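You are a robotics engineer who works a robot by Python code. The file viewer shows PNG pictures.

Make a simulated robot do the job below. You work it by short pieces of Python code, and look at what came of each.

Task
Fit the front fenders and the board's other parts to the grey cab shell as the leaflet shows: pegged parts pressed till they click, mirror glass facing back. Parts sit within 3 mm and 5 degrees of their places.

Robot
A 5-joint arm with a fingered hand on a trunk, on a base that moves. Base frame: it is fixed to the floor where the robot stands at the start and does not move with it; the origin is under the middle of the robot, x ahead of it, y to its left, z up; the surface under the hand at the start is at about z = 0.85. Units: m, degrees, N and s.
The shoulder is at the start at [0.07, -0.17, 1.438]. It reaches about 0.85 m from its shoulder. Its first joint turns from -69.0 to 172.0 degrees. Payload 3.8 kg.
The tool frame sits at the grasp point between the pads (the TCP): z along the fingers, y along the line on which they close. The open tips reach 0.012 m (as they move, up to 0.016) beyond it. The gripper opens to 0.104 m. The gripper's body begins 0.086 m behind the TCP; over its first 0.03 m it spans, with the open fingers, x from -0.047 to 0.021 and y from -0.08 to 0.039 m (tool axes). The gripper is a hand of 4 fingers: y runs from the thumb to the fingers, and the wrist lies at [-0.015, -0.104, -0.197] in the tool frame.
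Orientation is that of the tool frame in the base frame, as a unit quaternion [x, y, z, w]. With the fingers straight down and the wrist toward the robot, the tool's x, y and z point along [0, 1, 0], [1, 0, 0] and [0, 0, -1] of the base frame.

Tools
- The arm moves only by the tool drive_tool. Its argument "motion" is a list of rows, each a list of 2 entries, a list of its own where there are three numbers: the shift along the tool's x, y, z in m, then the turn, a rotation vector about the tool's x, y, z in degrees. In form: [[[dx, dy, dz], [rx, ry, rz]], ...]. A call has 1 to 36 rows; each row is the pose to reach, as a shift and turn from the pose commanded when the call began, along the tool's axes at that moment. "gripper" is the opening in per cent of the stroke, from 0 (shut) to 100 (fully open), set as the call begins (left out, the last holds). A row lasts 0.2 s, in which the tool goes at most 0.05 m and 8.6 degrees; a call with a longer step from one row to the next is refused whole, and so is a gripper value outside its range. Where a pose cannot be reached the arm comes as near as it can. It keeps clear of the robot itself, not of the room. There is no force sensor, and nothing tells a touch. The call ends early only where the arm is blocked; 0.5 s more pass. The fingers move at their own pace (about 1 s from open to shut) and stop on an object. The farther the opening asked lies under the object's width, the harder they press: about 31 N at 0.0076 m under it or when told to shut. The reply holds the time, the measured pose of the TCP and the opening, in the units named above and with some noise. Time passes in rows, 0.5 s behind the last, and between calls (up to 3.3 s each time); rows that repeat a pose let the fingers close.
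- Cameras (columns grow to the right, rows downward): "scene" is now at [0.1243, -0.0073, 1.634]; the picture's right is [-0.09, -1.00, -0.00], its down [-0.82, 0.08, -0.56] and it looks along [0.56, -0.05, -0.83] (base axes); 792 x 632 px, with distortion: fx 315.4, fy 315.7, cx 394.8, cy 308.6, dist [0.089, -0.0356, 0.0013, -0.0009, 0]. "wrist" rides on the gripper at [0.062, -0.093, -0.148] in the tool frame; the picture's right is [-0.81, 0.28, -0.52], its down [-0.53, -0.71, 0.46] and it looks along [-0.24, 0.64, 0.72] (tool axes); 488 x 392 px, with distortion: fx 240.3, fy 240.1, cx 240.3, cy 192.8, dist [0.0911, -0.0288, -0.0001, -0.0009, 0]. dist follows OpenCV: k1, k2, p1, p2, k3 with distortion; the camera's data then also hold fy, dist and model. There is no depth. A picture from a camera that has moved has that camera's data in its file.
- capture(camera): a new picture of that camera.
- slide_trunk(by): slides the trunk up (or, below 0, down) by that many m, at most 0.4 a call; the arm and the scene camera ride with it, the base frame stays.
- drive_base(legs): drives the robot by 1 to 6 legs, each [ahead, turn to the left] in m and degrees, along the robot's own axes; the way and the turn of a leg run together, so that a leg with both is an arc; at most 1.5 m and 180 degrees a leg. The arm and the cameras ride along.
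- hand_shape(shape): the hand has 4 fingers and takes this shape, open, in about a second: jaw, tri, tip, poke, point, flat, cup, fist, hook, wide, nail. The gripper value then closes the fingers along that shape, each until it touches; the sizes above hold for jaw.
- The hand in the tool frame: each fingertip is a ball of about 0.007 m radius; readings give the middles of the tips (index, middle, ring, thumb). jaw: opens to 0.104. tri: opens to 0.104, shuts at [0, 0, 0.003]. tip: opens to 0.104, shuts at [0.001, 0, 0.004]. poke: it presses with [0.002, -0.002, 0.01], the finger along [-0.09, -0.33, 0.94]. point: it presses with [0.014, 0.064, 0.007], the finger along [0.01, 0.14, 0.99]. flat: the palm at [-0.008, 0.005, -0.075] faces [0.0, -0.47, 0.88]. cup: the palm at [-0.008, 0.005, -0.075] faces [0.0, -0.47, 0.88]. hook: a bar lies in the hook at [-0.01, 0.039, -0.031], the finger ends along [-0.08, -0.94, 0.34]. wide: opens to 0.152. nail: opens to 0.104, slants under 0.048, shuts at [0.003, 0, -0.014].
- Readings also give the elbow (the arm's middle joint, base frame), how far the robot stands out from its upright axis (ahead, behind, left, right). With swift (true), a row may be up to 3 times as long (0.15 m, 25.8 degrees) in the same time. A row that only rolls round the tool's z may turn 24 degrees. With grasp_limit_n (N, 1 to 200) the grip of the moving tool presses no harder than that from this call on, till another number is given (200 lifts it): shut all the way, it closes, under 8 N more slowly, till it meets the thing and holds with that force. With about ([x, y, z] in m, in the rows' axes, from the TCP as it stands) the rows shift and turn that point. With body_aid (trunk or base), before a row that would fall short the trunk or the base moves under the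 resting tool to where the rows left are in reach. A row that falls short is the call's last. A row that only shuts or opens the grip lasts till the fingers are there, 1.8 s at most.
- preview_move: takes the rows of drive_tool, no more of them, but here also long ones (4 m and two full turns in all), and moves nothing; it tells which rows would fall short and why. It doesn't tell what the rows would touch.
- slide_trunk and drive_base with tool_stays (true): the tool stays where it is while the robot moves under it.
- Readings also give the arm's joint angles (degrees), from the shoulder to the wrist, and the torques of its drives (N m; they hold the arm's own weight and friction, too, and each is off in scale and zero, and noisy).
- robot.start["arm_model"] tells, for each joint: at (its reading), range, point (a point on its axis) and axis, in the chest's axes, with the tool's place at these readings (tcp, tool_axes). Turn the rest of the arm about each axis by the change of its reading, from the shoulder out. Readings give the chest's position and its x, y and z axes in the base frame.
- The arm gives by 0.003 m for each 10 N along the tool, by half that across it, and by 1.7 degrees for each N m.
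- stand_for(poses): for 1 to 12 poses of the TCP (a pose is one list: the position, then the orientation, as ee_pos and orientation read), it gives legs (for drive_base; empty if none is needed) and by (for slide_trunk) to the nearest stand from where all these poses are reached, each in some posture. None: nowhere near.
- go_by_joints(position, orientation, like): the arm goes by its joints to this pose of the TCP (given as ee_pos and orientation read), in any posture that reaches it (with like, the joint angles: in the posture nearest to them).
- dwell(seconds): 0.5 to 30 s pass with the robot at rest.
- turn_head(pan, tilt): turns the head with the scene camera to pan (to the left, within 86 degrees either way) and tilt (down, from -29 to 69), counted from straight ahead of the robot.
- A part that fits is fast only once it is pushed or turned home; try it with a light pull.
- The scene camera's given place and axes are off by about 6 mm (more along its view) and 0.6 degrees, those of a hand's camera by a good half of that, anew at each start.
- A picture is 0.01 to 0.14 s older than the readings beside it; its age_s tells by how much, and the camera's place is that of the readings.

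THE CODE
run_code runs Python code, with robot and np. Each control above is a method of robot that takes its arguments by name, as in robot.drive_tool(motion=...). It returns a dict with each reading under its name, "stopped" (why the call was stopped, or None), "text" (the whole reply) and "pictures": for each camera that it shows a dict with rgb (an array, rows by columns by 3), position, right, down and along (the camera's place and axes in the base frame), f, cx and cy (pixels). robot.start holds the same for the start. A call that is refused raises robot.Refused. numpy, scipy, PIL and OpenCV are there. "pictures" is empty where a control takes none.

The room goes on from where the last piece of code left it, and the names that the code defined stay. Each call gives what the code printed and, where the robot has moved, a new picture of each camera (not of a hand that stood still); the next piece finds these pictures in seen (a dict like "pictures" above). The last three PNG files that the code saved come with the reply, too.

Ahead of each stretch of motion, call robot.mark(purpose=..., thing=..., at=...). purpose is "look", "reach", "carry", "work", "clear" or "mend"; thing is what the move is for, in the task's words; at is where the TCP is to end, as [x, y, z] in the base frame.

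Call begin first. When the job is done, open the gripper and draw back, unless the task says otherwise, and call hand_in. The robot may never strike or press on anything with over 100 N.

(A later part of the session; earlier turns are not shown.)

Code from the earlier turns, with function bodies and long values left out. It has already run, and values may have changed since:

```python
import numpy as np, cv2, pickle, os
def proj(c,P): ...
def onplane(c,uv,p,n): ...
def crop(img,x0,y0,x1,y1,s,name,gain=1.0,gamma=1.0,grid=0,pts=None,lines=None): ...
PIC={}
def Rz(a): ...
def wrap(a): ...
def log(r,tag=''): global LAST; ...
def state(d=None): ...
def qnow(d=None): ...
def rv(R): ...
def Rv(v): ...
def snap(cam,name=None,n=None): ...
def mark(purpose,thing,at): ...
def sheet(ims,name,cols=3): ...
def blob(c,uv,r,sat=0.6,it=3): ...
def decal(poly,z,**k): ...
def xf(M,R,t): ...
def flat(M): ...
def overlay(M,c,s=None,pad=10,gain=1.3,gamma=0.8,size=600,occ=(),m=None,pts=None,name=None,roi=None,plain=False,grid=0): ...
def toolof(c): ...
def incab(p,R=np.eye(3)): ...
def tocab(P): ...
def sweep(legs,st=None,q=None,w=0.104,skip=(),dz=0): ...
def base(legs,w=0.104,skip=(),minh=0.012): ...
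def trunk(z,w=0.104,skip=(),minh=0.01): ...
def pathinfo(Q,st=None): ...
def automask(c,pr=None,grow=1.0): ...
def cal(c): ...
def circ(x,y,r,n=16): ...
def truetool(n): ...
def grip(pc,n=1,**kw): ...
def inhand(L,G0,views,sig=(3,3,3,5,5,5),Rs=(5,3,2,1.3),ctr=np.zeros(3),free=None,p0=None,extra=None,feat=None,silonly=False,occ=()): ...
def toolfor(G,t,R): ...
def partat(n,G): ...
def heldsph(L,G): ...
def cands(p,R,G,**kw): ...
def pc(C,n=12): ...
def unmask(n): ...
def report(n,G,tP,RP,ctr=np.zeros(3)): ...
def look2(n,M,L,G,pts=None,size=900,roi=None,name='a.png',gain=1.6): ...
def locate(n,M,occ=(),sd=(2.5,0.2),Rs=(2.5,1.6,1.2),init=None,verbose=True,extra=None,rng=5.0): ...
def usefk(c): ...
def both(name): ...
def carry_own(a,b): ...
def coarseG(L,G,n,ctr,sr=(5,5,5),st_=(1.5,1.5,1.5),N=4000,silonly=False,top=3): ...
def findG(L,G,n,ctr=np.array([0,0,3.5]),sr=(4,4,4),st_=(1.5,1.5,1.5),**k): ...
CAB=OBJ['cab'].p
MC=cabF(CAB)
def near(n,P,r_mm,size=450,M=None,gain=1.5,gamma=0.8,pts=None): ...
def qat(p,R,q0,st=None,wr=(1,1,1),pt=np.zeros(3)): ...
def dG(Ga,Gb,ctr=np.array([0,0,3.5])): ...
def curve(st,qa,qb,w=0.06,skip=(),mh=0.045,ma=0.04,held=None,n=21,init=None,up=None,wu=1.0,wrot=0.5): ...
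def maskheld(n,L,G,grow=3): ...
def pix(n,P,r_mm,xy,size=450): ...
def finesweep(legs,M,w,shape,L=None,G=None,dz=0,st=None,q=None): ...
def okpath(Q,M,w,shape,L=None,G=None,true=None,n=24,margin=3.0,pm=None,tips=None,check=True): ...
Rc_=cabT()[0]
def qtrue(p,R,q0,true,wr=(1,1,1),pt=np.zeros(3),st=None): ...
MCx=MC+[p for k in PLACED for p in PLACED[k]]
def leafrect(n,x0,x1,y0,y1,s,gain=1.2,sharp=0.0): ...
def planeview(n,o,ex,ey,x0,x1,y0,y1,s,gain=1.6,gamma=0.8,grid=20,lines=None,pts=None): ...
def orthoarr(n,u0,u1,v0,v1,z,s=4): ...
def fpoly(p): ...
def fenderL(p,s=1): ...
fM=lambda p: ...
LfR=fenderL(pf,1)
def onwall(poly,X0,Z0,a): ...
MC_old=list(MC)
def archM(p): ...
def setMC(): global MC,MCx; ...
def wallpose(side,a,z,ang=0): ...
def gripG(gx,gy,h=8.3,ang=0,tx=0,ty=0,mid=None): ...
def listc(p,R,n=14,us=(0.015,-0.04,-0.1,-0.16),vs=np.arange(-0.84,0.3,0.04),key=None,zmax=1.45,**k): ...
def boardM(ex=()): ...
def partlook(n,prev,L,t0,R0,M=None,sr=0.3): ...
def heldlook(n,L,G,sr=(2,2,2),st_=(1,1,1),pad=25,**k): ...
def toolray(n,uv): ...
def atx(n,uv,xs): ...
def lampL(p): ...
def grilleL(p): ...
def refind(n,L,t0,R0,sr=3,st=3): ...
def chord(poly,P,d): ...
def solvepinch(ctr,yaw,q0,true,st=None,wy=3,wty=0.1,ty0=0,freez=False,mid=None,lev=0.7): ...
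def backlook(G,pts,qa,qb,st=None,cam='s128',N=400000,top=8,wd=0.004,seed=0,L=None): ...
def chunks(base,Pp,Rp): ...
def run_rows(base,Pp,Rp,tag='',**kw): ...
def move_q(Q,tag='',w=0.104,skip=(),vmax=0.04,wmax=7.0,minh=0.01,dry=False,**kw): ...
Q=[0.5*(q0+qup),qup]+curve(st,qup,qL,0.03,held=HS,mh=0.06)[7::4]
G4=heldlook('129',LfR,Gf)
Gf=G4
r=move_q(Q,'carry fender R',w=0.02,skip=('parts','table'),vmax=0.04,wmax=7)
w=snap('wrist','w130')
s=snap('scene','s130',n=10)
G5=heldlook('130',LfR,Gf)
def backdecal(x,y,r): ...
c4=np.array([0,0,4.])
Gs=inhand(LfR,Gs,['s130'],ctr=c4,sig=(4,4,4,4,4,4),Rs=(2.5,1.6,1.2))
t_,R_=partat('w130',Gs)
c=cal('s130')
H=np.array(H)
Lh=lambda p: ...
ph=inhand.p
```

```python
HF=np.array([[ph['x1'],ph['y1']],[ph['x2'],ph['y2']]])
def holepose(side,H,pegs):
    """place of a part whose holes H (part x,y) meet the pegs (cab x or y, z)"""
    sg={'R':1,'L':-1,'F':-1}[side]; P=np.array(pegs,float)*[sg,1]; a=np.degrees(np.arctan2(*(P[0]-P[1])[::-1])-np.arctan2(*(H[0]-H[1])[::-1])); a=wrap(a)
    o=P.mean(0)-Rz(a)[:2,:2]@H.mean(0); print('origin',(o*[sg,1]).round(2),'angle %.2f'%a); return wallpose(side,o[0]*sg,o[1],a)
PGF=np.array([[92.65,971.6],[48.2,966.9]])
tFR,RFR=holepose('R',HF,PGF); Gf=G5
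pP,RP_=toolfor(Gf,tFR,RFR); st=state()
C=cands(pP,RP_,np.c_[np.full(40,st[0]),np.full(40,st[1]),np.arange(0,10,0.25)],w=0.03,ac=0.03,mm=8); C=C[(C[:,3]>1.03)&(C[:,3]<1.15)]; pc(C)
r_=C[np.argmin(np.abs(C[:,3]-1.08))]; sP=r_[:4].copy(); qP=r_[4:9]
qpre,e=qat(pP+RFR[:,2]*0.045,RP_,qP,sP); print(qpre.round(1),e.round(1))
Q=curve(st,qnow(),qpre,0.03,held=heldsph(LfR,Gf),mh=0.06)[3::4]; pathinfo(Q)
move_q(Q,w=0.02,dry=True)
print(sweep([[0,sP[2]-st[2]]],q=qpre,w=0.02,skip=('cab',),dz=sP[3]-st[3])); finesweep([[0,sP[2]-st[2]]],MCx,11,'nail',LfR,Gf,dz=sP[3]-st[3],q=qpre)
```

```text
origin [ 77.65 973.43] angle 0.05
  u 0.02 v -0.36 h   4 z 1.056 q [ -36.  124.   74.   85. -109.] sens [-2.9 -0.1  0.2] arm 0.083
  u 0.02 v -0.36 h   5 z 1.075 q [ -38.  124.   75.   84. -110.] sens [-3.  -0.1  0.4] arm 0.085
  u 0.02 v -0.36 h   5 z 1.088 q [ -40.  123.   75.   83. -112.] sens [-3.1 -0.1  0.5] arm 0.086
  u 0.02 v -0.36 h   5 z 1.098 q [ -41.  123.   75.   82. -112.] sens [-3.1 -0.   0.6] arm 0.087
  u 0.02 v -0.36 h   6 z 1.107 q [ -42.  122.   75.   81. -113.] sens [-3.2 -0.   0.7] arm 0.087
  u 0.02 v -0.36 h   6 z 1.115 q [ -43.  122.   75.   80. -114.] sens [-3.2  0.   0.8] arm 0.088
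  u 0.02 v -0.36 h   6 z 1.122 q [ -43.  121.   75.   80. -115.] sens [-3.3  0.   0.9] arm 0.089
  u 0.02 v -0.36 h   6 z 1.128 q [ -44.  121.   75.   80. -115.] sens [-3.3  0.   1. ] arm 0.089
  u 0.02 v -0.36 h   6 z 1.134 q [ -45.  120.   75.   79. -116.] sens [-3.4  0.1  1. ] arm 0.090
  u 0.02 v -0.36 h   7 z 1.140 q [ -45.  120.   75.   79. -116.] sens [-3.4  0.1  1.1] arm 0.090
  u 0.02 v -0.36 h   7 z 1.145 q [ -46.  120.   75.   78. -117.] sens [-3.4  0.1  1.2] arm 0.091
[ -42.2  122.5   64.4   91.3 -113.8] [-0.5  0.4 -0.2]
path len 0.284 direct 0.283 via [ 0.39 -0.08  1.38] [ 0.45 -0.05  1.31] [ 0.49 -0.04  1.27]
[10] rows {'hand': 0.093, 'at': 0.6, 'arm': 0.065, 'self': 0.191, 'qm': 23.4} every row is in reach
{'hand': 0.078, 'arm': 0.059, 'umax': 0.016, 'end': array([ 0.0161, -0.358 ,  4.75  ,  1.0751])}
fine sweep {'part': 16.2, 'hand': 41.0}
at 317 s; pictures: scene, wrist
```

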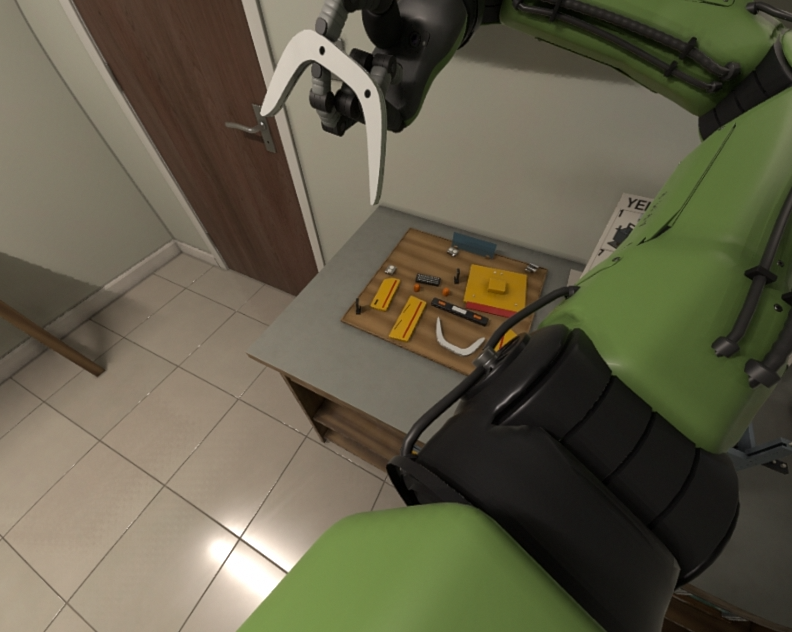

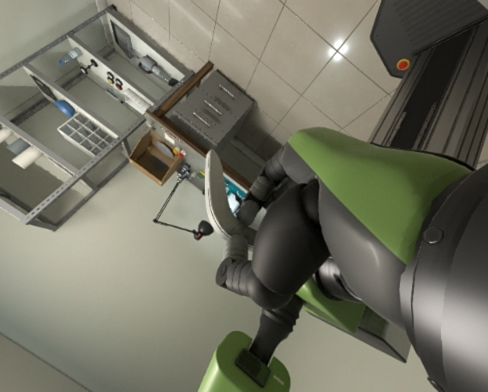

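```python
mark('carry','right fender',pP)
r=move_q(Q,'placing posture',w=0.02)
r=base([[0,sP[2]-state()[2]]],w=0.02,skip=('cab',))
assert finesweep([],MCx,11,'nail',LfR,Gf,dz=sP[3]-state()[3])>8
r=trunk(sP[3],w=0.02,skip=('cab',)); print(r['fingertips'])
both('131'); PIC['w131']['own']=np.zeros(6)
G6=heldlook('131',LfR,Gf); maskheld('w131',LfR,G6); locate('w131',MCx,rng=6); unmask('w131')
report('w131',G6,tFR,RFR)
look2('w131',MCx,LfR,G6,roi=(0,0,488,392),size=1100,name='/workdir/b.png',gain=1.4);
```

```text
[10] rows {'hand': 0.093, 'at': 0.6, 'arm': 0.065, 'self': 0.191, 'qm': 23.4} every row is in reach
t 319.2 stop None | st [ 0.0163 -0.3582 72.0333  1.3224] q [ -42.2  122.4   64.4   91.2 -114. ] 
  tcp [ 0.5331 -0.037   1.2168] y [-0.0098 -0.1655 -0.9862] z [-0.918   0.3925 -0.0568] w 0.0094 nail
{'hand': 0.123, 'arm': 0.059, 'umax': 0.016, 'end': array([ 0.0163, -0.3582,  4.75  ,  1.3224])}
base None [ 0.0159 -0.3585  5.0825  1.3224]
fine sweep {'part': 14.9, 'hand': 39.1}
trunk None [ 0.0158 -0.3573  5.0983  1.0752]
[[0.0035, 0.0109, -0.0131], [-0.0092, -0.0034, -0.0579], [-0.0248, -0.0039, -0.0654], [0.0035, -0.0155, -0.0134]]
tx=0.50(0.28) ty=-0.01(0.64) tz=0.57(0.87) rx=-0.33(0.48) ry=-0.01(0.60) rz=0.82(0.33)
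   w131:n148/0.26
   change in hand: at ctr [0.5 0.2 0.5] deg [0.3 0.7 1.9]
tips in part frame [[17.4, -14.0, 9.6], [7.5, 4.0, 53.7], [20.8, 12.1, 8.5]] tilt in hand [ 3.   1.  -7.5]
w131 n 1714 mad 0.23 true-cam [-1.8 -1.1 -3.8] [ 0.02 -0.05  0.09] true-ee [-2.  -0.3 -2.6] true-fk [-1.8 -1.1 -3.8]
w131 part off its place (part axes): mm [ 1.19 -1.46 42.19] deg [-0.4  -0.71 -1.36]
at 326 s; pictures: scene, wrist, a.png, b.png
```

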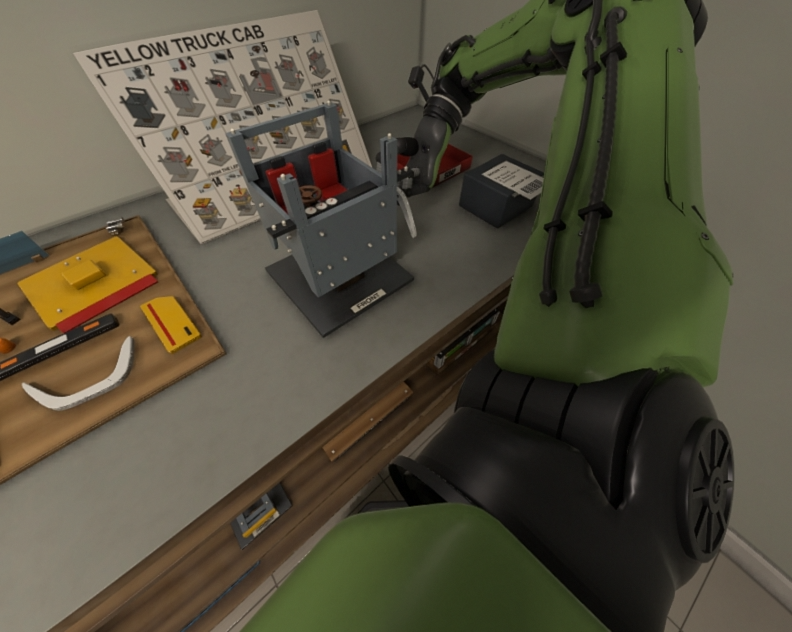

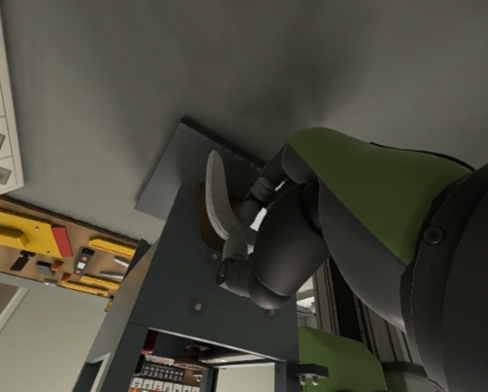

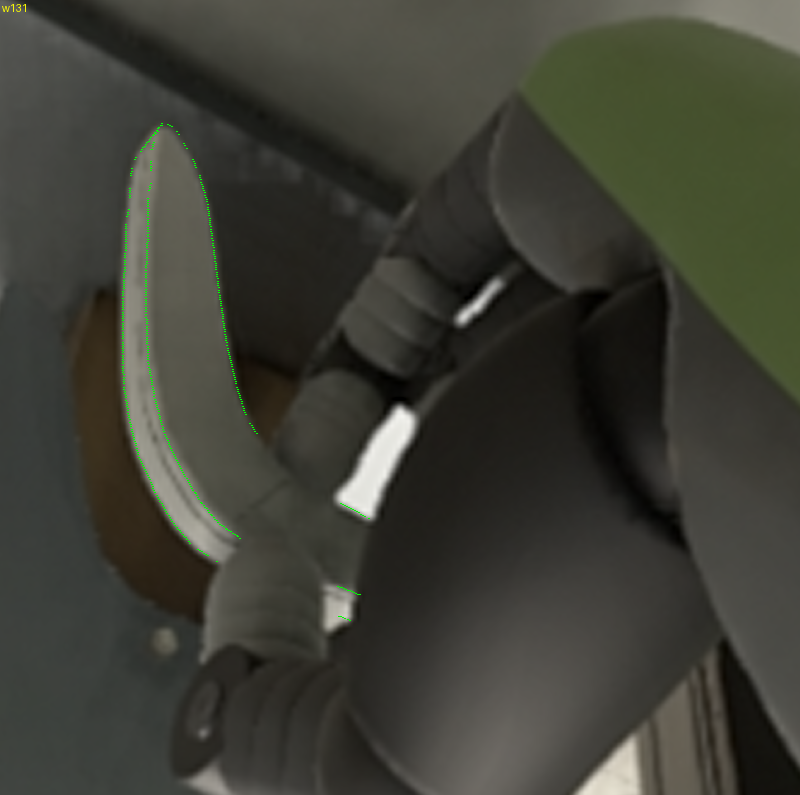

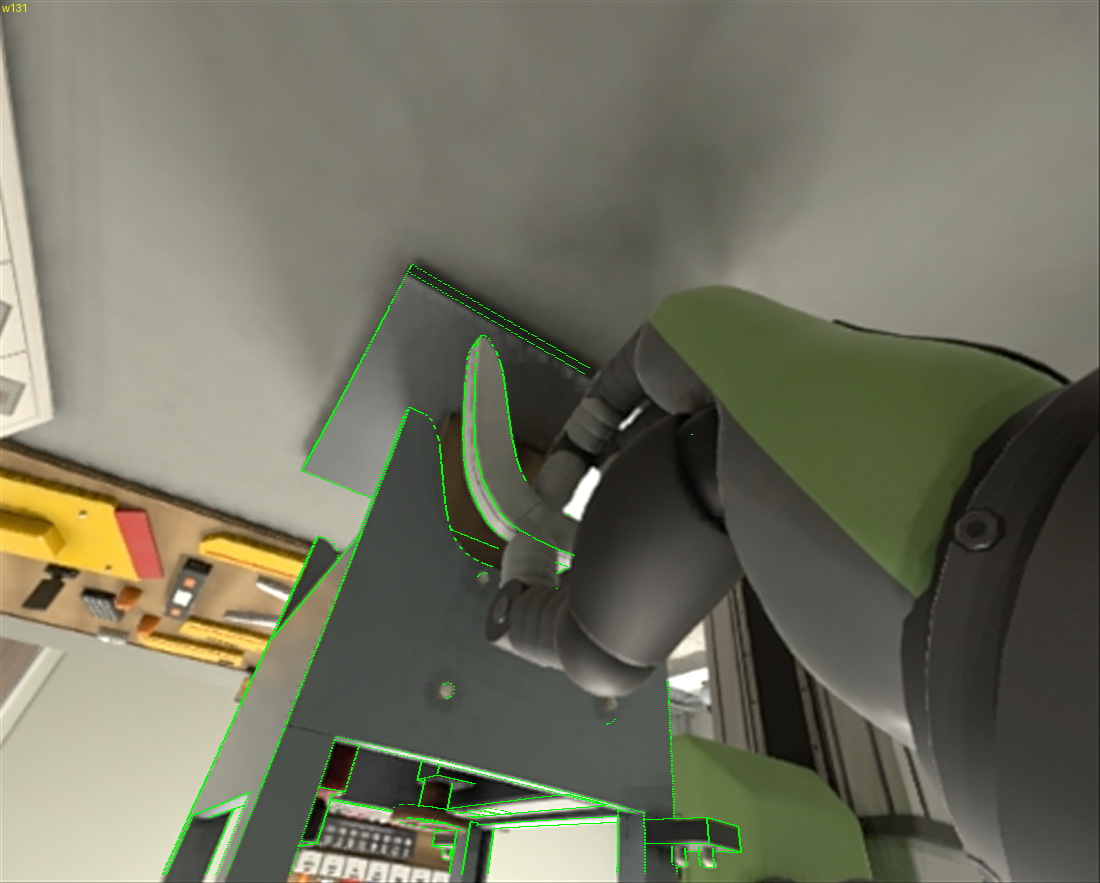

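```python
def wallpt(n,uv,s,h=3.3):
    o=incab([0,s*(CAB['W']+h),0])[0]; return tocab(onplane(cal(n),uv,o/1000,Rc_[:,1])[0]*1000)
c=cal('w131')
for nm,(x,z) in (('f1',(92.65,971.6)),('d1',(97.3,1011.2)),('d2',(33,999))):
    P=incab([x,-CAB['W']-4.3,z])[0]; uv=proj(c,P/1000)[0]; b=blob(c,uv,4.2); print(nm,uv.round(1),b and (b[0].round(1),round(float(b[1])),round(float(b[2]),1)),b and wallpt('w131',b[0],-1,4.0).round(2))
ims=[]
for n in ('w131',):
    for x,z in ((92.65,971.6),(97.3,1011.2),(33,999)): ims.append(near(n,incab([x,-CAB['W']-3,z])[0],7,330,M=MC,gain=2.6))
ims.append(ims[0])
for n in ('w35','w38','w39','w41'):
    ims.append(near(n,incab([92.65,-CAB['W']-3,971.6])[0],7,330,M=MC,gain=2.0))
for n in ('w35','w38','w39','w41'):
    ims.append(near(n,incab([48,-CAB['W']-3,967.2])[0],7,330,M=MC,gain=2.0))
sheet(ims,'/workdir/a.png',4)
```

```text
f1 [215.2 256.8] (array([214.2, 256. ]), 55, 2.6) [ 93.58 -78.89 971.1 ]
d1 [199.2 306.6] (array([197.8, 306.3]), 78, 3.2) [  98.27  -78.89 1011.21]
d2 [270.9 311.3] (array([271.5, 309.9]), 29, 3.3) [ 32.14 -78.89 997.62]
at 326 s; pictures: a.png
```

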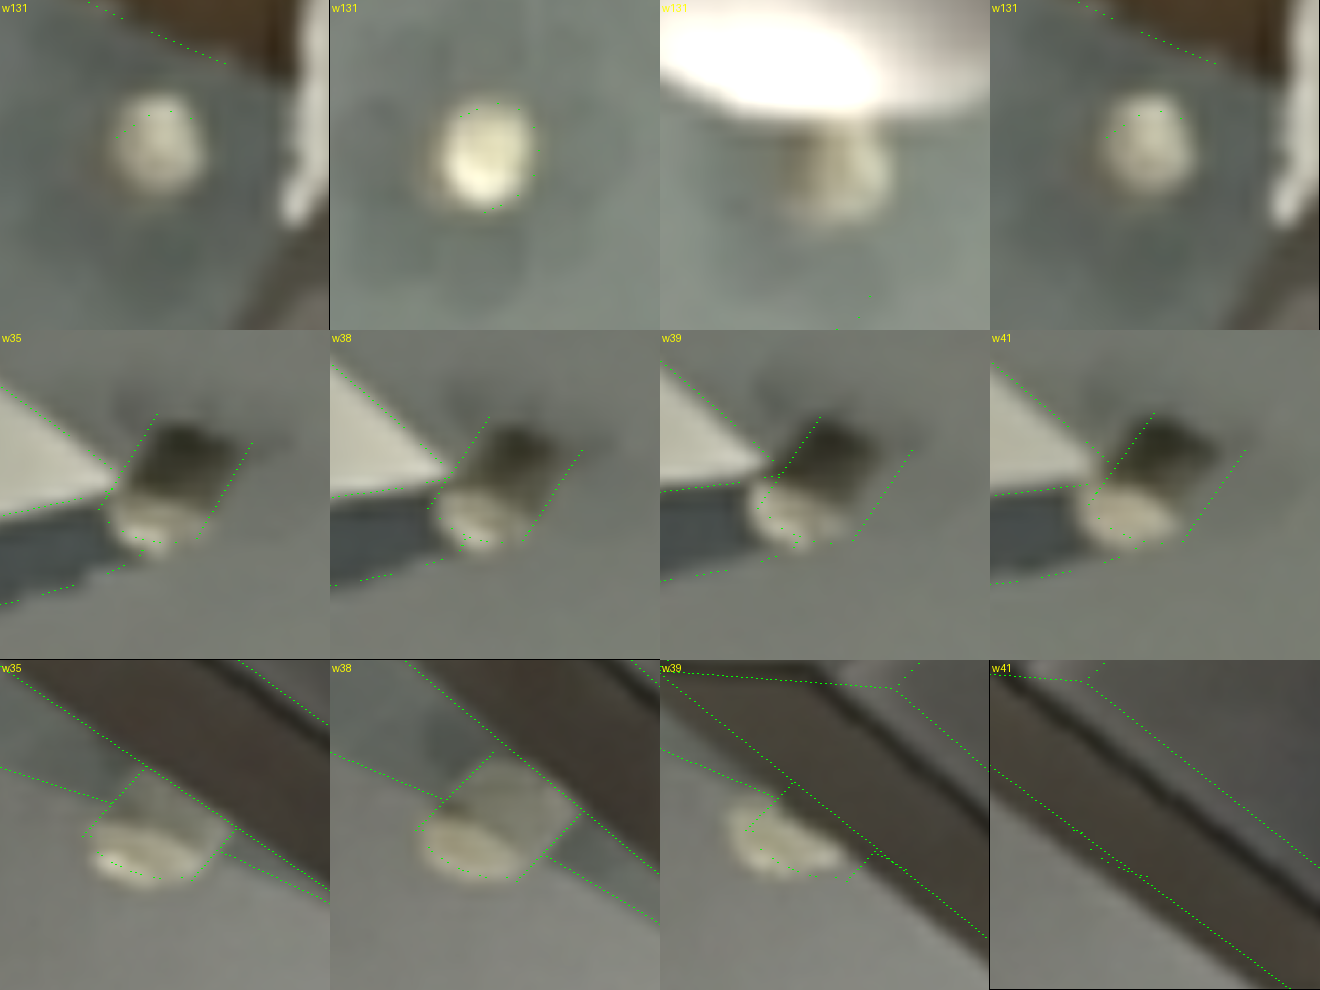

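```python
w=snap('wrist','w131b',n=40)
for k in ('position','right','down','along','own','mask'): w[k]=PIC['w131'][k]
def pegpts(side,a,z,r=2.15):
    t,R=wallpose(side,a,z); an=np.linspace(0,2*np.pi,40)
    return [t+np.c_[rr*np.cos(an),rr*np.sin(an),np.full(40,h)]@R.T for h,rr in ((0,r),(4.0,r),(5.3,1.0))]
def pegview(n,side,a,z,size=450,r_mm=6):
    c=cal(n); t,R=wallpose(side,a,z); P=t+R[:,2]*2.5; uv=proj(c,P/1000)[0]; rr=r_mm*c['f']/((P-c['position']*1000)@c['along'])
    x0,y0=uv-rr; I=c['rgb']; sub=I[int(max(y0,0)):int(y0+2*rr)+1,int(max(x0,0)):int(x0+2*rr)+1]; lo,hi=np.percentile(sub,2),np.percentile(sub[sub<np.percentile(sub,97)],99.5)
    return crop(np.clip((I-lo)/(hi-lo)*235+10,0,255),x0,y0,x0+2*rr,y0+2*rr,size/(2*rr),None,gamma=0.8,lines=[(proj(c,L/1000),col) for L,col in zip(pegpts(side,a,z),((255,0,0),(0,255,0),(0,128,255)))])
sheet([pegview('w131b','R',92.65,971.6),pegview('w131b','R',97.3,1011.2),pegview('w131b','R',31.8,997.6),pegview('w35','R',92.65,971.6),pegview('w35','R',97.3,1011.2),pegview('w35','R',48.2,966.9)],'/workdir/a.png',3)
```

```text
at 326 s; pictures: a.png
```

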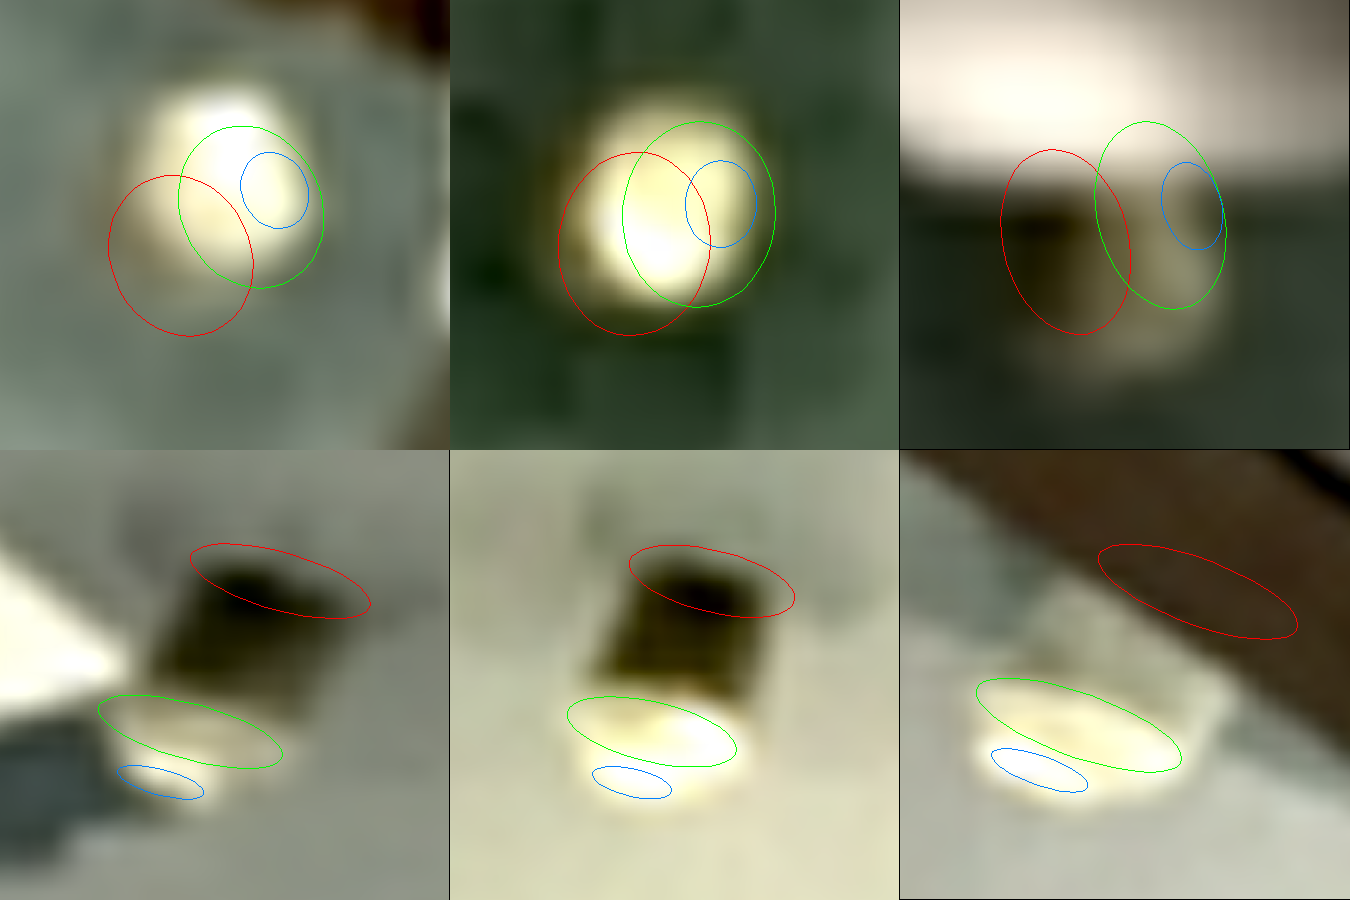

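```python
def movepeg(k,x,z):
    n=0
    for i,s in enumerate(MC_old):
        c_=tocab(np.r_[s['A'],s['B']].mean(0))
        if len(s['poly'])==12 and abs(abs(c_[1])-77)<2 and np.hypot(c_[0]-CAB[k+'x'],c_[2]-CAB[k+'z'])<1.5:
            MC_old[i]=xf([s],np.eye(3),Rc_@[x-c_[0],0,z-c_[2]])[0]; n+=1
    CAB[k+'x'],CAB[k+'z']=x,z; return n
print([movepeg(*a_) for a_ in (('f1',93.05,970.85),('f2',48.75,966.4),('d1',97.7,1010.8),('d2',32.0,998.6))])
PGF=np.array([[93.05,970.85],[48.75,966.4]]); tFR,RFR=holepose('R',HF,PGF); pa=dict(X=78.2,Z=972.6,a=-0.1); setMC()
code='''
def holerep(n,G,tP,RP,H):
    t,R=partat(n,G); H3=np.c_[H,np.zeros(len(H))]; e=((t+H3@R.T)-(tP+H3@RP.T))@RP; print(n,'holes off their pegs (x,y,out):',e.round(1).tolist(),'deg',rv(RP.T@R).round(1)); return e
def goto(n,G,tP,RP,H,outs,wr=(1,1,3),rot=(0,0,0),off=(0,0),vmax=0.012,M=None,L=None,w=11,shape='nail',tag='goto',pm=1.0,margin=0.5,**kw):
    true=truetool(n); c=np.r_[np.mean(H,0),0]; pt=(G[0]+G[1]@c)/1000; R2=RP@Rv(rot); Q=[]; q=qnow()
    for o in outs:
        p,R=toolfor(G,tP+RP@(c+[off[0],off[1],o])-R2@c,R2); q=qtrue(p,R,q,true,wr=wr,pt=pt); Q.append(q)
    print('left over (part axes)',(G[1].T@qtrue.err).round(1))
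    if M is not None: okpath(Q,M,w,shape,L,G,true,margin=margin,pm=pm,tips=LAST['fingertips'])
    return move_q(Q,tag,w=0.02,skip=('cab','table','parts'),vmax=vmax,**kw)
def walllook(n,prev,L,G,tP,RP,H,M=None,two=False,rng=4,pad=40,gain=1.8,new=True,**k):
    if new: both(n)
    w='w'+n; M=MCx if M is None else M; PIC[w]['own']=carry_own(prev,w)
    G2=findG(L,G,w,ctr=np.array([0,0,4.]),sr=(1.5,1.5,1.5),st_=(0.7,0.7,0.7),**k); maskheld(w,L,G2); locate(w,M,init=carry_own(prev,w),rng=rng); unmask(w); holerep(w,G2,tP,RP,H)
    t,R=partat(w,G2); Mh=xf(L,R,t); uv=proj(cal(w),flat(Mh)[0]/1000); roi=(*np.maximum(uv.min(0)-pad,0).round(),*np.minimum(uv.max(0)+pad,[488,392]).round())
    ims=[overlay(M+Mh,w,size=750,gain=gain,roi=roi)]
    s='s'+n; maskheld(s,L,G2,grow=2); locate(s,M,rng=3,verbose=False); automask(PIC[s],toolof(PIC[w]),grow=-1)
    ims.append(overlay(Mh,s,size=750,gain=1.3,occ=M,pad=14)); sheet(ims,'/workdir/a.png',2)
    if two:
        G2=inhand(L,G2,[w,s],ctr=np.array([0,0,4.]),sig=(1.5,1.5,1.5,2,2,2),Rs=(1.6,1.2),occ=M); holerep(w,G2,tP,RP,H)
    return G2
'''
open('/workdir/lib33.py','w').write(code); exec(code)
holerep('w131',G6,tFR,RFR,HF)
r=goto('w131',G6,tFR,RFR,HF,[25,9.5],rot=(0,-1,0),M=MCx,L=LfR,vmax=0.016)
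G7=walllook('132','w131',LfR,G6,tFR,RFR,HF,two=True)
```

```text
[2, 2, 2, 2]
origin [ 78.15 972.77] angle -0.25
w131 holes off their pegs (x,y,out): [[0.7, -1.1, 42.4], [0.6, -0.2, 41.9]] deg [-0.4 -0.7 -1.1]
left over (part axes) [ 0.8  0.5 -0.1]
room {'index': (10.9, 1.0), 'middle': (21.9, 1.0), 'thumb': (10.1, 1.0), 'part': (6.8, 1.0)} qm 23.5
[4] rows {'hand': 0.085, 'at': 0.0, 'arm': 0.091, 'self': 0.269, 'qm': 23.5} every row is in reach
t 327.5 stop None | st [ 0.016  -0.3574  5.093   1.0752] q [ -38.7  122.4   72.4   85.3 -112.1] 
  tcp [ 0.5135 -0.6759  0.9694] y [-0.1411 -0.035  -0.9894] z [ 0.0014  0.9994 -0.0355] w 0.0094 nail
tx=-1.65(0.28) ty=0.73(0.70) tz=-0.84(0.91) rx=-2.40(0.60) ry=-2.92(0.65) rz=-0.84(0.33)
   w132:n145/0.23
   change in hand: at ctr [-1.5  0.7 -1. ] deg [-3.3 -4.5 -1. ]
w132 n 1848 mad 0.24 true-cam [-1.5 -1.7 -3.4] [-0.08 -0.06  0.13] true-ee [-2.3  0.1 -2.4] true-fk [-1.5 -1.7 -3.4]
w132 holes off their pegs (x,y,out): [[-1.2, -2.7, 11.8], [-1.0, -3.1, 15.3]] deg [-1.9  4.3  0.6]
tx=-0.09(0.25) ty=-0.31(0.55) tz=-0.61(0.57) rx=-0.14(0.51) ry=-0.59(0.28) rz=-0.00(0.31)
   w132:n145/0.23 s132:n15/0.69
w132 holes off their pegs (x,y,out): [[-1.2, -2.3, 12.4], [-1.0, -2.7, 16.4]] deg [-2.   4.9  0.6]
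at 327 s; pictures: scene, wrist, a.png
```

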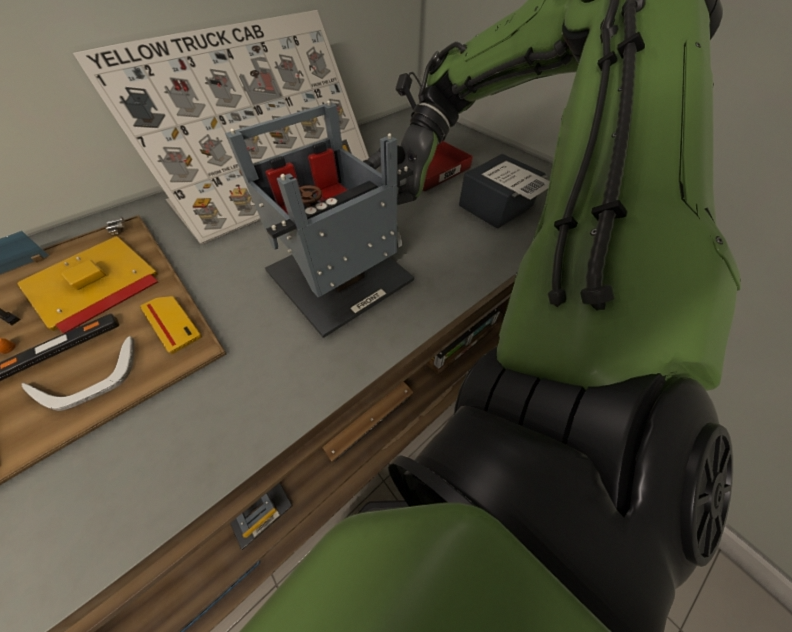

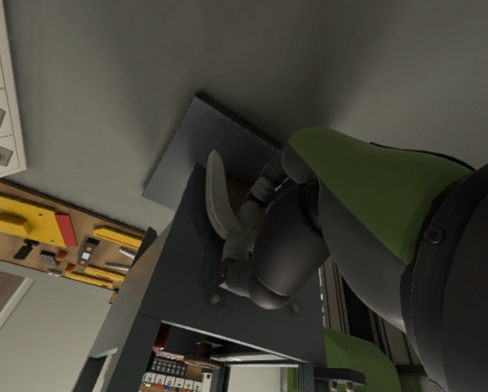

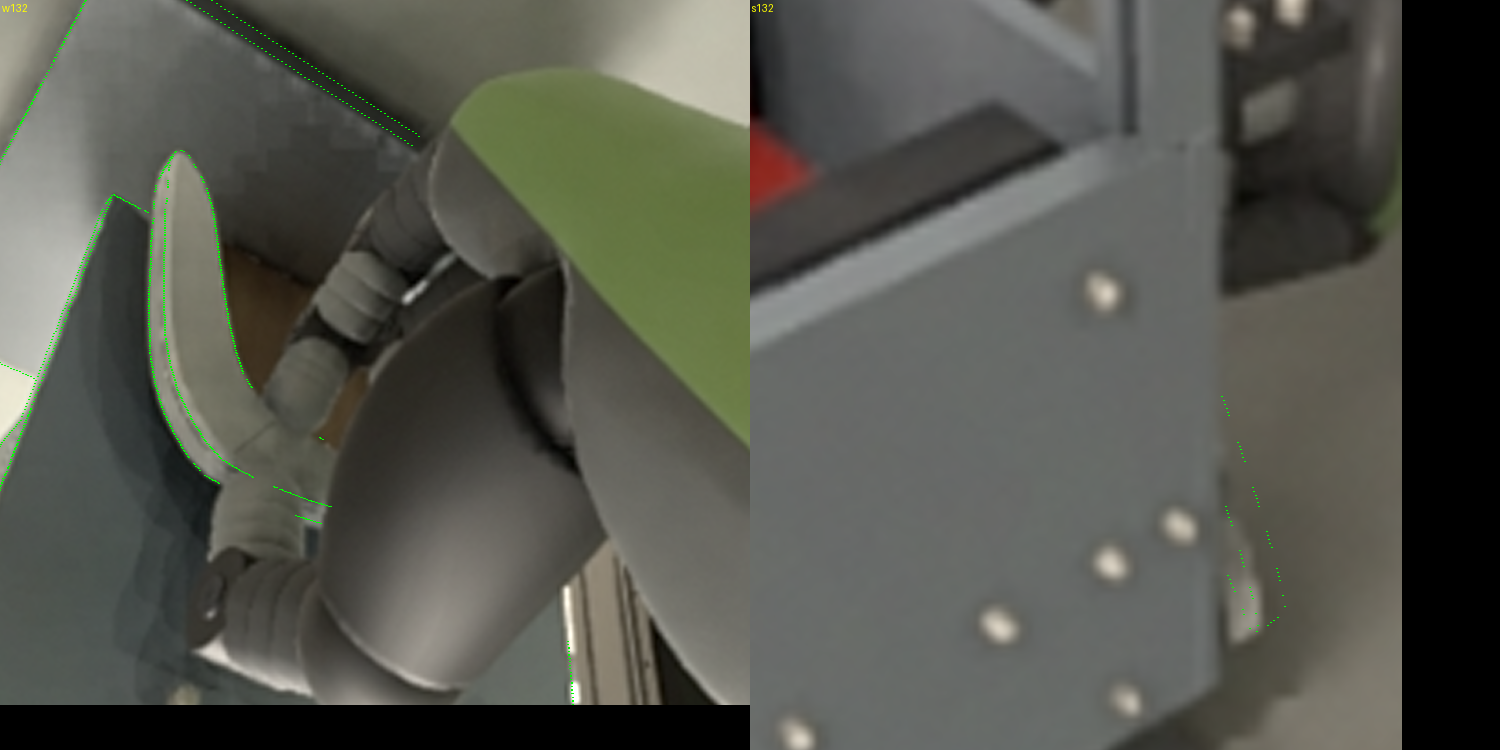

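```python
import os, glob
import re
SRC={}
for f in sorted(glob.glob('/workdir/lib*.py'),key=lambda s:int(''.join(c for c in s if c.isdigit()))):
    t=open(f).read()
    for m in re.finditer(r'^def (\w+)\(.*?(?=^\S|\Z)',t,flags=re.S|re.M):
        pass
    parts=re.split(r'(?m)^(?=def |class )',t)
    for p in parts:
        m=re.match(r'(def|class) (\w+)',p)
        if m: SRC[m.group(2)]=p
def src(*ns):
    for n in ns: print(SRC.get(n,'?? '+n).rstrip())
src('findG','fineG','coarseG','inhand','partat','maskheld','truetool','carry_own')
```

```text
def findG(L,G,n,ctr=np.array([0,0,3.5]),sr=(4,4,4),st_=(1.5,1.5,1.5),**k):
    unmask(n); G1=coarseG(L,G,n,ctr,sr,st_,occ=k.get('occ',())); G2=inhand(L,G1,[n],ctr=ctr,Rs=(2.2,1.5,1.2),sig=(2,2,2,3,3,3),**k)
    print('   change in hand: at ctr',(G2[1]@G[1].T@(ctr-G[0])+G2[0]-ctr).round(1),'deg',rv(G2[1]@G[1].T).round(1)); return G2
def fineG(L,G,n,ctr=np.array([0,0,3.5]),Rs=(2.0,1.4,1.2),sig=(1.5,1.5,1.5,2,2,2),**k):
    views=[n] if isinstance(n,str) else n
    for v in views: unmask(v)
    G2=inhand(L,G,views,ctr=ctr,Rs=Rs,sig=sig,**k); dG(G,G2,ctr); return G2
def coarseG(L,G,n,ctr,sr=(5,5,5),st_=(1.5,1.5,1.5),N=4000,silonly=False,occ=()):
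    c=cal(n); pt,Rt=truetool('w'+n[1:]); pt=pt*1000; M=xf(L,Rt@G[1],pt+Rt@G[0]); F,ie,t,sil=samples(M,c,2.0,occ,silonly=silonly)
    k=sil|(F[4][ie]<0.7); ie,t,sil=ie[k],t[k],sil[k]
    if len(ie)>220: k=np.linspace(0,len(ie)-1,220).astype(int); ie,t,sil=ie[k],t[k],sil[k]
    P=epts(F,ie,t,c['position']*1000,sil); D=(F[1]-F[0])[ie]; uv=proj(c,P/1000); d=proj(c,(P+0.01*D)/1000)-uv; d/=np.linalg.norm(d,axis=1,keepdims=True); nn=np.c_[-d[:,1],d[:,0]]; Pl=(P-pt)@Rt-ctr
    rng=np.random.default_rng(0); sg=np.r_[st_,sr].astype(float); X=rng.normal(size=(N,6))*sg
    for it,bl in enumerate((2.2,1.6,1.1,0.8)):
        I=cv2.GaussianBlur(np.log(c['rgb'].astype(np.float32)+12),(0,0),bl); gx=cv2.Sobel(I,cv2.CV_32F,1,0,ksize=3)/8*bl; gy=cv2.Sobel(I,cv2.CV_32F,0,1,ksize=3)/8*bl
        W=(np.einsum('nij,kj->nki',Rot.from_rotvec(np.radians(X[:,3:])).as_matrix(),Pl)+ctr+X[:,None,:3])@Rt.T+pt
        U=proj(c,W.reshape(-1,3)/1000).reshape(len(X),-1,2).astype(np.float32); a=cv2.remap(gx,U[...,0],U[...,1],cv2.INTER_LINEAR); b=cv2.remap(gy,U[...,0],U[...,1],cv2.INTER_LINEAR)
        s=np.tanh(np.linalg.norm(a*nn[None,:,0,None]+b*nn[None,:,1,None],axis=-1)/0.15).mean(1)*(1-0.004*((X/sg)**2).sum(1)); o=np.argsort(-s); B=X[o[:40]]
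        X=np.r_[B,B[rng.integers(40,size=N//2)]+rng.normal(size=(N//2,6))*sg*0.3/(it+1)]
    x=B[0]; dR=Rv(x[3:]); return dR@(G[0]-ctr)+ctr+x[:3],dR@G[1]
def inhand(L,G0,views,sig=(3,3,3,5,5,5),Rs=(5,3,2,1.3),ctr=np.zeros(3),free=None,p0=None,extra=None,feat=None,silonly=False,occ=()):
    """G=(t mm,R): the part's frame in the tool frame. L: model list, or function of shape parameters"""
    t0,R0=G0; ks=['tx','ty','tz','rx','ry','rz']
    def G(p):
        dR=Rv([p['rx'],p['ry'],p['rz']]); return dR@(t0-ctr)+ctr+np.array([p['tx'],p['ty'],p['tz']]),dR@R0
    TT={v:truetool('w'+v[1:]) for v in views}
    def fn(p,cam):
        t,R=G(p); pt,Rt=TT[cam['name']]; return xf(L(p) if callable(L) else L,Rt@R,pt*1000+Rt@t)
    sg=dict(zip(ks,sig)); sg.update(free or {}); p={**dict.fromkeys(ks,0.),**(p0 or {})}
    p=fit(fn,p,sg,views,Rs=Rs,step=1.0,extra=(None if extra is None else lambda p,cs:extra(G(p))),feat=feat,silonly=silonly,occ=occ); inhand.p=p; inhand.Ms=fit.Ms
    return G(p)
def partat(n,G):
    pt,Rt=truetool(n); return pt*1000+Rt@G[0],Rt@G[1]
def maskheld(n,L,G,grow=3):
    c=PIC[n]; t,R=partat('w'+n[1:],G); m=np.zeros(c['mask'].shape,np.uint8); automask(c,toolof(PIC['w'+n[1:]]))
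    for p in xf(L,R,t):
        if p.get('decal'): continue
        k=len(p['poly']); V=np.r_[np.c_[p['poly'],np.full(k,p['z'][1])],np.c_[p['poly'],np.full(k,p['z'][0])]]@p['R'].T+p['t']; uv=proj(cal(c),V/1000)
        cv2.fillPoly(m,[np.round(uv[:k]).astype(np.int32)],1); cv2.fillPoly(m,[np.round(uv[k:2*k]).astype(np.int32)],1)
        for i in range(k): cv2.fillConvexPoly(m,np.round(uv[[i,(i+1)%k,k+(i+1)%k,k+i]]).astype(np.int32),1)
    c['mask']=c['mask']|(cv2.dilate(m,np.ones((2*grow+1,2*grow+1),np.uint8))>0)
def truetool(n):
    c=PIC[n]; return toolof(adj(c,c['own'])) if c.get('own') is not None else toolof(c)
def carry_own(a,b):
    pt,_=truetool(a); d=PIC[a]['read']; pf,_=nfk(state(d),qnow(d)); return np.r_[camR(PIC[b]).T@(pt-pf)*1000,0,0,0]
at 327 s; pictures: none, as the robot has not moved
```

```python
src('fit','joint','locate','overlay','near','automask')
```

```text
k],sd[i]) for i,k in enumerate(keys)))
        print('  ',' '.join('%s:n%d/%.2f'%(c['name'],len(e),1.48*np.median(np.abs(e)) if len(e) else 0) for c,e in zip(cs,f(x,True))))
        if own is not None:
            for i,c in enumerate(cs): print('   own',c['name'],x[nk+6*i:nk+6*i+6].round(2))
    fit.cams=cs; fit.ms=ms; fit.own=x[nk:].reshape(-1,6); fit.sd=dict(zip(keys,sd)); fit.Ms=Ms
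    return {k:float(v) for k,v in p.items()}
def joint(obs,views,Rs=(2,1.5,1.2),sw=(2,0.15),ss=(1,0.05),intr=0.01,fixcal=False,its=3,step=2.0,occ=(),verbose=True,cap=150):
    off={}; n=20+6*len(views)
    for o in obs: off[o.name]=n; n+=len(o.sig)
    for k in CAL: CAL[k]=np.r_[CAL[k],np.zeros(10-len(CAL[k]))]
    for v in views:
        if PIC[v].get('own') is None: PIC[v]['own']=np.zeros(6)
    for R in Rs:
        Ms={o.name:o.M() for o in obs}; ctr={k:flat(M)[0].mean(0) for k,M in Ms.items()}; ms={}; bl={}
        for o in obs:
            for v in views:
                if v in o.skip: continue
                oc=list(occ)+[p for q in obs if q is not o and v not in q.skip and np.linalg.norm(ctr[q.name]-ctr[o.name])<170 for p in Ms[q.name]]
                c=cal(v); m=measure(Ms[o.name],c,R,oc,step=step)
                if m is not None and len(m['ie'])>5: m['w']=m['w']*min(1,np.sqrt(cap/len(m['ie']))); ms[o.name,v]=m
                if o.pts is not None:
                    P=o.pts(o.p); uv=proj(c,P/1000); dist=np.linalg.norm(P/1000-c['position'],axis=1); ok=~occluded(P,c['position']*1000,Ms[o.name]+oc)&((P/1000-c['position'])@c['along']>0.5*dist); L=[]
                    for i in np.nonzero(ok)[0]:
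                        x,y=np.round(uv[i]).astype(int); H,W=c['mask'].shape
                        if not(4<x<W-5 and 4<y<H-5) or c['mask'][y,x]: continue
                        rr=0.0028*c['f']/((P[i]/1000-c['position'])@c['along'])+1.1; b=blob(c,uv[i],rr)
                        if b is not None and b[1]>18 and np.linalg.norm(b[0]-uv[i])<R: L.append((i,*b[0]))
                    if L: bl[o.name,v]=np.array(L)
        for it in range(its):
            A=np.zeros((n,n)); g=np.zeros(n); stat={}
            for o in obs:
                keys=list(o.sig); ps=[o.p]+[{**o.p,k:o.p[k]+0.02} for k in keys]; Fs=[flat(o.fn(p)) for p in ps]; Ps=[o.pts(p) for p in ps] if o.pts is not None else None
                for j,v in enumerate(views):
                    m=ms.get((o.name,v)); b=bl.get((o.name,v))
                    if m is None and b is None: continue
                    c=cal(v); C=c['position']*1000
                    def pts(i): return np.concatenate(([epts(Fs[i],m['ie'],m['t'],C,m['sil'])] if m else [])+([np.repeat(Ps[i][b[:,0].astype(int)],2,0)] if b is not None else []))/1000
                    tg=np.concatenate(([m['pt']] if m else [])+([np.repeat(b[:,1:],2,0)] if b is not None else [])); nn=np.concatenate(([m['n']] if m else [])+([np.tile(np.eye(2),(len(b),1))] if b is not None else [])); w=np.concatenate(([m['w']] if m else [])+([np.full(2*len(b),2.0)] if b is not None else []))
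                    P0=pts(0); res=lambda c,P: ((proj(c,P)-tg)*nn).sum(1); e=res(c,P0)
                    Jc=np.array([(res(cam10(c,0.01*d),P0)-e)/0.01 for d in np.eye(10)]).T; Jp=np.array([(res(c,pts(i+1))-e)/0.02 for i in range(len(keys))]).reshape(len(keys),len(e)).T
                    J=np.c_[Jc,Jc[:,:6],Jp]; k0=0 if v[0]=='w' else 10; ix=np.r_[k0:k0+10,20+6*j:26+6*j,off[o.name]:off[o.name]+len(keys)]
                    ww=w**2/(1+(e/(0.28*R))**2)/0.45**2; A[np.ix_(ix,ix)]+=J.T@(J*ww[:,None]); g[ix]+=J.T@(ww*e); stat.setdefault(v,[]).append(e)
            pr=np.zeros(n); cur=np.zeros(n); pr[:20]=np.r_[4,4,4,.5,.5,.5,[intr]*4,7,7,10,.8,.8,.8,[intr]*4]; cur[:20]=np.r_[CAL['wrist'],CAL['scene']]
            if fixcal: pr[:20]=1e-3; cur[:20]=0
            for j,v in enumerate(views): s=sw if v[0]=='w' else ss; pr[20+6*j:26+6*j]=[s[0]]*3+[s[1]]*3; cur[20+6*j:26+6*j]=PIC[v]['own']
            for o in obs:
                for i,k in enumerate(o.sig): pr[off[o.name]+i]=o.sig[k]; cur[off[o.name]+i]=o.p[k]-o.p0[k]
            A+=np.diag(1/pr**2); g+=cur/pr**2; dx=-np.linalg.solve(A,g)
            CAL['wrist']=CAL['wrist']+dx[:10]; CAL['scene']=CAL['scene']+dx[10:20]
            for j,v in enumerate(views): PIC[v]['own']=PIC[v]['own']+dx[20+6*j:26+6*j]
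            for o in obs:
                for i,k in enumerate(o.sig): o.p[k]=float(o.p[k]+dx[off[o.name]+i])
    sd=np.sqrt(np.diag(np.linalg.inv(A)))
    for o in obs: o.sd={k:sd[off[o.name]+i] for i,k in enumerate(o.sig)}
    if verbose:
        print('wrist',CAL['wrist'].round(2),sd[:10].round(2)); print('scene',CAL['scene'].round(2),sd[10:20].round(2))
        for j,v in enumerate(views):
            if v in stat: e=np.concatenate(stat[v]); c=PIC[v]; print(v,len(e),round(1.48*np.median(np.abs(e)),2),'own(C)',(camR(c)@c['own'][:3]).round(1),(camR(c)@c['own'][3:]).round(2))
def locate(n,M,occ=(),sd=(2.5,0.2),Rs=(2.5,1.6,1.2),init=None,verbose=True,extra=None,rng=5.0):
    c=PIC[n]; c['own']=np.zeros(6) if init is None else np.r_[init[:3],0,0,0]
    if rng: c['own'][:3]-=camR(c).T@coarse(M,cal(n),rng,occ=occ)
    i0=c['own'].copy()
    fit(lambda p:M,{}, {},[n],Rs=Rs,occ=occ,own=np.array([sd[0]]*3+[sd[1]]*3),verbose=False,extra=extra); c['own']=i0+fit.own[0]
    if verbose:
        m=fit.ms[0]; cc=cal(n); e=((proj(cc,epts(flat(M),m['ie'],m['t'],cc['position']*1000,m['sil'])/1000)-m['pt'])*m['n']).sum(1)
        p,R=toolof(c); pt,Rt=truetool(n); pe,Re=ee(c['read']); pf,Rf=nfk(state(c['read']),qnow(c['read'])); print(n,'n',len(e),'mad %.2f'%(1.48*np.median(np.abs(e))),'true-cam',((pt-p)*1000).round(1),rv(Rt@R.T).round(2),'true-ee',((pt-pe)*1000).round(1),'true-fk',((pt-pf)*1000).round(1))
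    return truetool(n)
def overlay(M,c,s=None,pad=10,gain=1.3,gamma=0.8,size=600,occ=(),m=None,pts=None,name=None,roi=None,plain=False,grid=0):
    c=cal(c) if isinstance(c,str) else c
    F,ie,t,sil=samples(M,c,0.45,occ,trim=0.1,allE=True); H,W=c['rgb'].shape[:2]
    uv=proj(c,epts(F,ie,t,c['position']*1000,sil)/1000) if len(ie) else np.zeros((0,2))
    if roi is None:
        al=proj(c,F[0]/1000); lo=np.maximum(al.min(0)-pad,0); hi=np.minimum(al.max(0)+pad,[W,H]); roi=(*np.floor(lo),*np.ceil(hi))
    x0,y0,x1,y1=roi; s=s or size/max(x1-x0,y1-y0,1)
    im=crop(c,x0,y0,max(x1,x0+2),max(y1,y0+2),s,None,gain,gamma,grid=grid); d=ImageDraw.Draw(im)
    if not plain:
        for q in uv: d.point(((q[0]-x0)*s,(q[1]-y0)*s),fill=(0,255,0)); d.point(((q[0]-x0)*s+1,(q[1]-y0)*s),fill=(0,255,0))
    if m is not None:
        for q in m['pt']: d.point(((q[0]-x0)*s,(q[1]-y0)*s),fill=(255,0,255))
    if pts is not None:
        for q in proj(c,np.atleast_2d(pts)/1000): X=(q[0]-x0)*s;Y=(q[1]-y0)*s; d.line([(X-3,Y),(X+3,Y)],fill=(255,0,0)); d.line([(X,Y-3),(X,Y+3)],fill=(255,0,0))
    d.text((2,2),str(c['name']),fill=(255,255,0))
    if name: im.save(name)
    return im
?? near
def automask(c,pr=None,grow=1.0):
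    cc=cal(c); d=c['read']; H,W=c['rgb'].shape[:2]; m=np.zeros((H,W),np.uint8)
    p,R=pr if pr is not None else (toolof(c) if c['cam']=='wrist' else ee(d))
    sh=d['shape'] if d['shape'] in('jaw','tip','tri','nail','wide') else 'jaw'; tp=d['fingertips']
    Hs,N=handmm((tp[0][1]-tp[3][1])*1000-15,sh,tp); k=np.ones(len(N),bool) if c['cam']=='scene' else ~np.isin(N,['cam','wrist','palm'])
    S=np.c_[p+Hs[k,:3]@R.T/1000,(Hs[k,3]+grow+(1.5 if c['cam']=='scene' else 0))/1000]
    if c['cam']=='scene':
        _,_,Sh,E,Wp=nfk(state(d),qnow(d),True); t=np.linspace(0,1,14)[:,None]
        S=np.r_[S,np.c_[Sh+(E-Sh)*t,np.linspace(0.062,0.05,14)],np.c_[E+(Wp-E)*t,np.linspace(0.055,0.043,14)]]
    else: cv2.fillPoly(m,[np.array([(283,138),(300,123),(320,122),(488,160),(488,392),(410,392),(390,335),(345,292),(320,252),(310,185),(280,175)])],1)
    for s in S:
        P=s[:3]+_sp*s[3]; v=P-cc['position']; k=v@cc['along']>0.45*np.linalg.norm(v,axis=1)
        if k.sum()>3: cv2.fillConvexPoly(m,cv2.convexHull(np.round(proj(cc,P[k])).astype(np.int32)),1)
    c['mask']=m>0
at 327 s; pictures: none, as the robot has not moved
```

```python
def heldov(n,G,L,M=None,gain=2.0,pad=30,name='/workdir/a.png',plain=False):
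    w='w'+n; s='s'+n; M=MCx if M is None else M
    t,R=partat(w,G); Mh=xf(L,R,t); uv=proj(cal(w),flat(Mh)[0]/1000); roi=(*np.maximum(uv.min(0)-pad,0).round(),*np.minimum(uv.max(0)+pad,[488,392]).round())
    ims=[overlay(M+Mh,w,size=750,gain=gain,roi=roi,plain=plain),overlay(Mh,s,size=750,gain=1.3,occ=M,pad=14,plain=plain)]; sheet(ims,name,2)
heldov('132',G6,LfR); heldov('132',G6,LfR,name='/workdir/b.png',plain=True)
holerep('w132',G6,tFR,RFR,HF);holerep('w132',G7,tFR,RFR,HF);holerep('w131',G6,tFR,RFR,HF); print(G6)
```

```text
w132 holes off their pegs (x,y,out): [[-0.2, -2.6, 11.0], [-0.2, -2.4, 10.5]] deg [ 0.8 -0.6 -0.2]
w132 holes off their pegs (x,y,out): [[-1.2, -2.3, 12.4], [-1.0, -2.7, 16.4]] deg [-2.   4.9  0.6]
w131 holes off their pegs (x,y,out): [[0.7, -1.1, 42.4], [0.6, -0.2, 41.9]] deg [-0.4 -0.7 -1.1]
(array([-13.7182,  -1.1577,  -3.4058]), array([[ 0.9913, -0.131 , -0.0134],
       [-0.1302, -0.9901,  0.053 ],
       [-0.0202, -0.0508, -0.9985]]))
at 327 s; pictures: a.png, b.png
```

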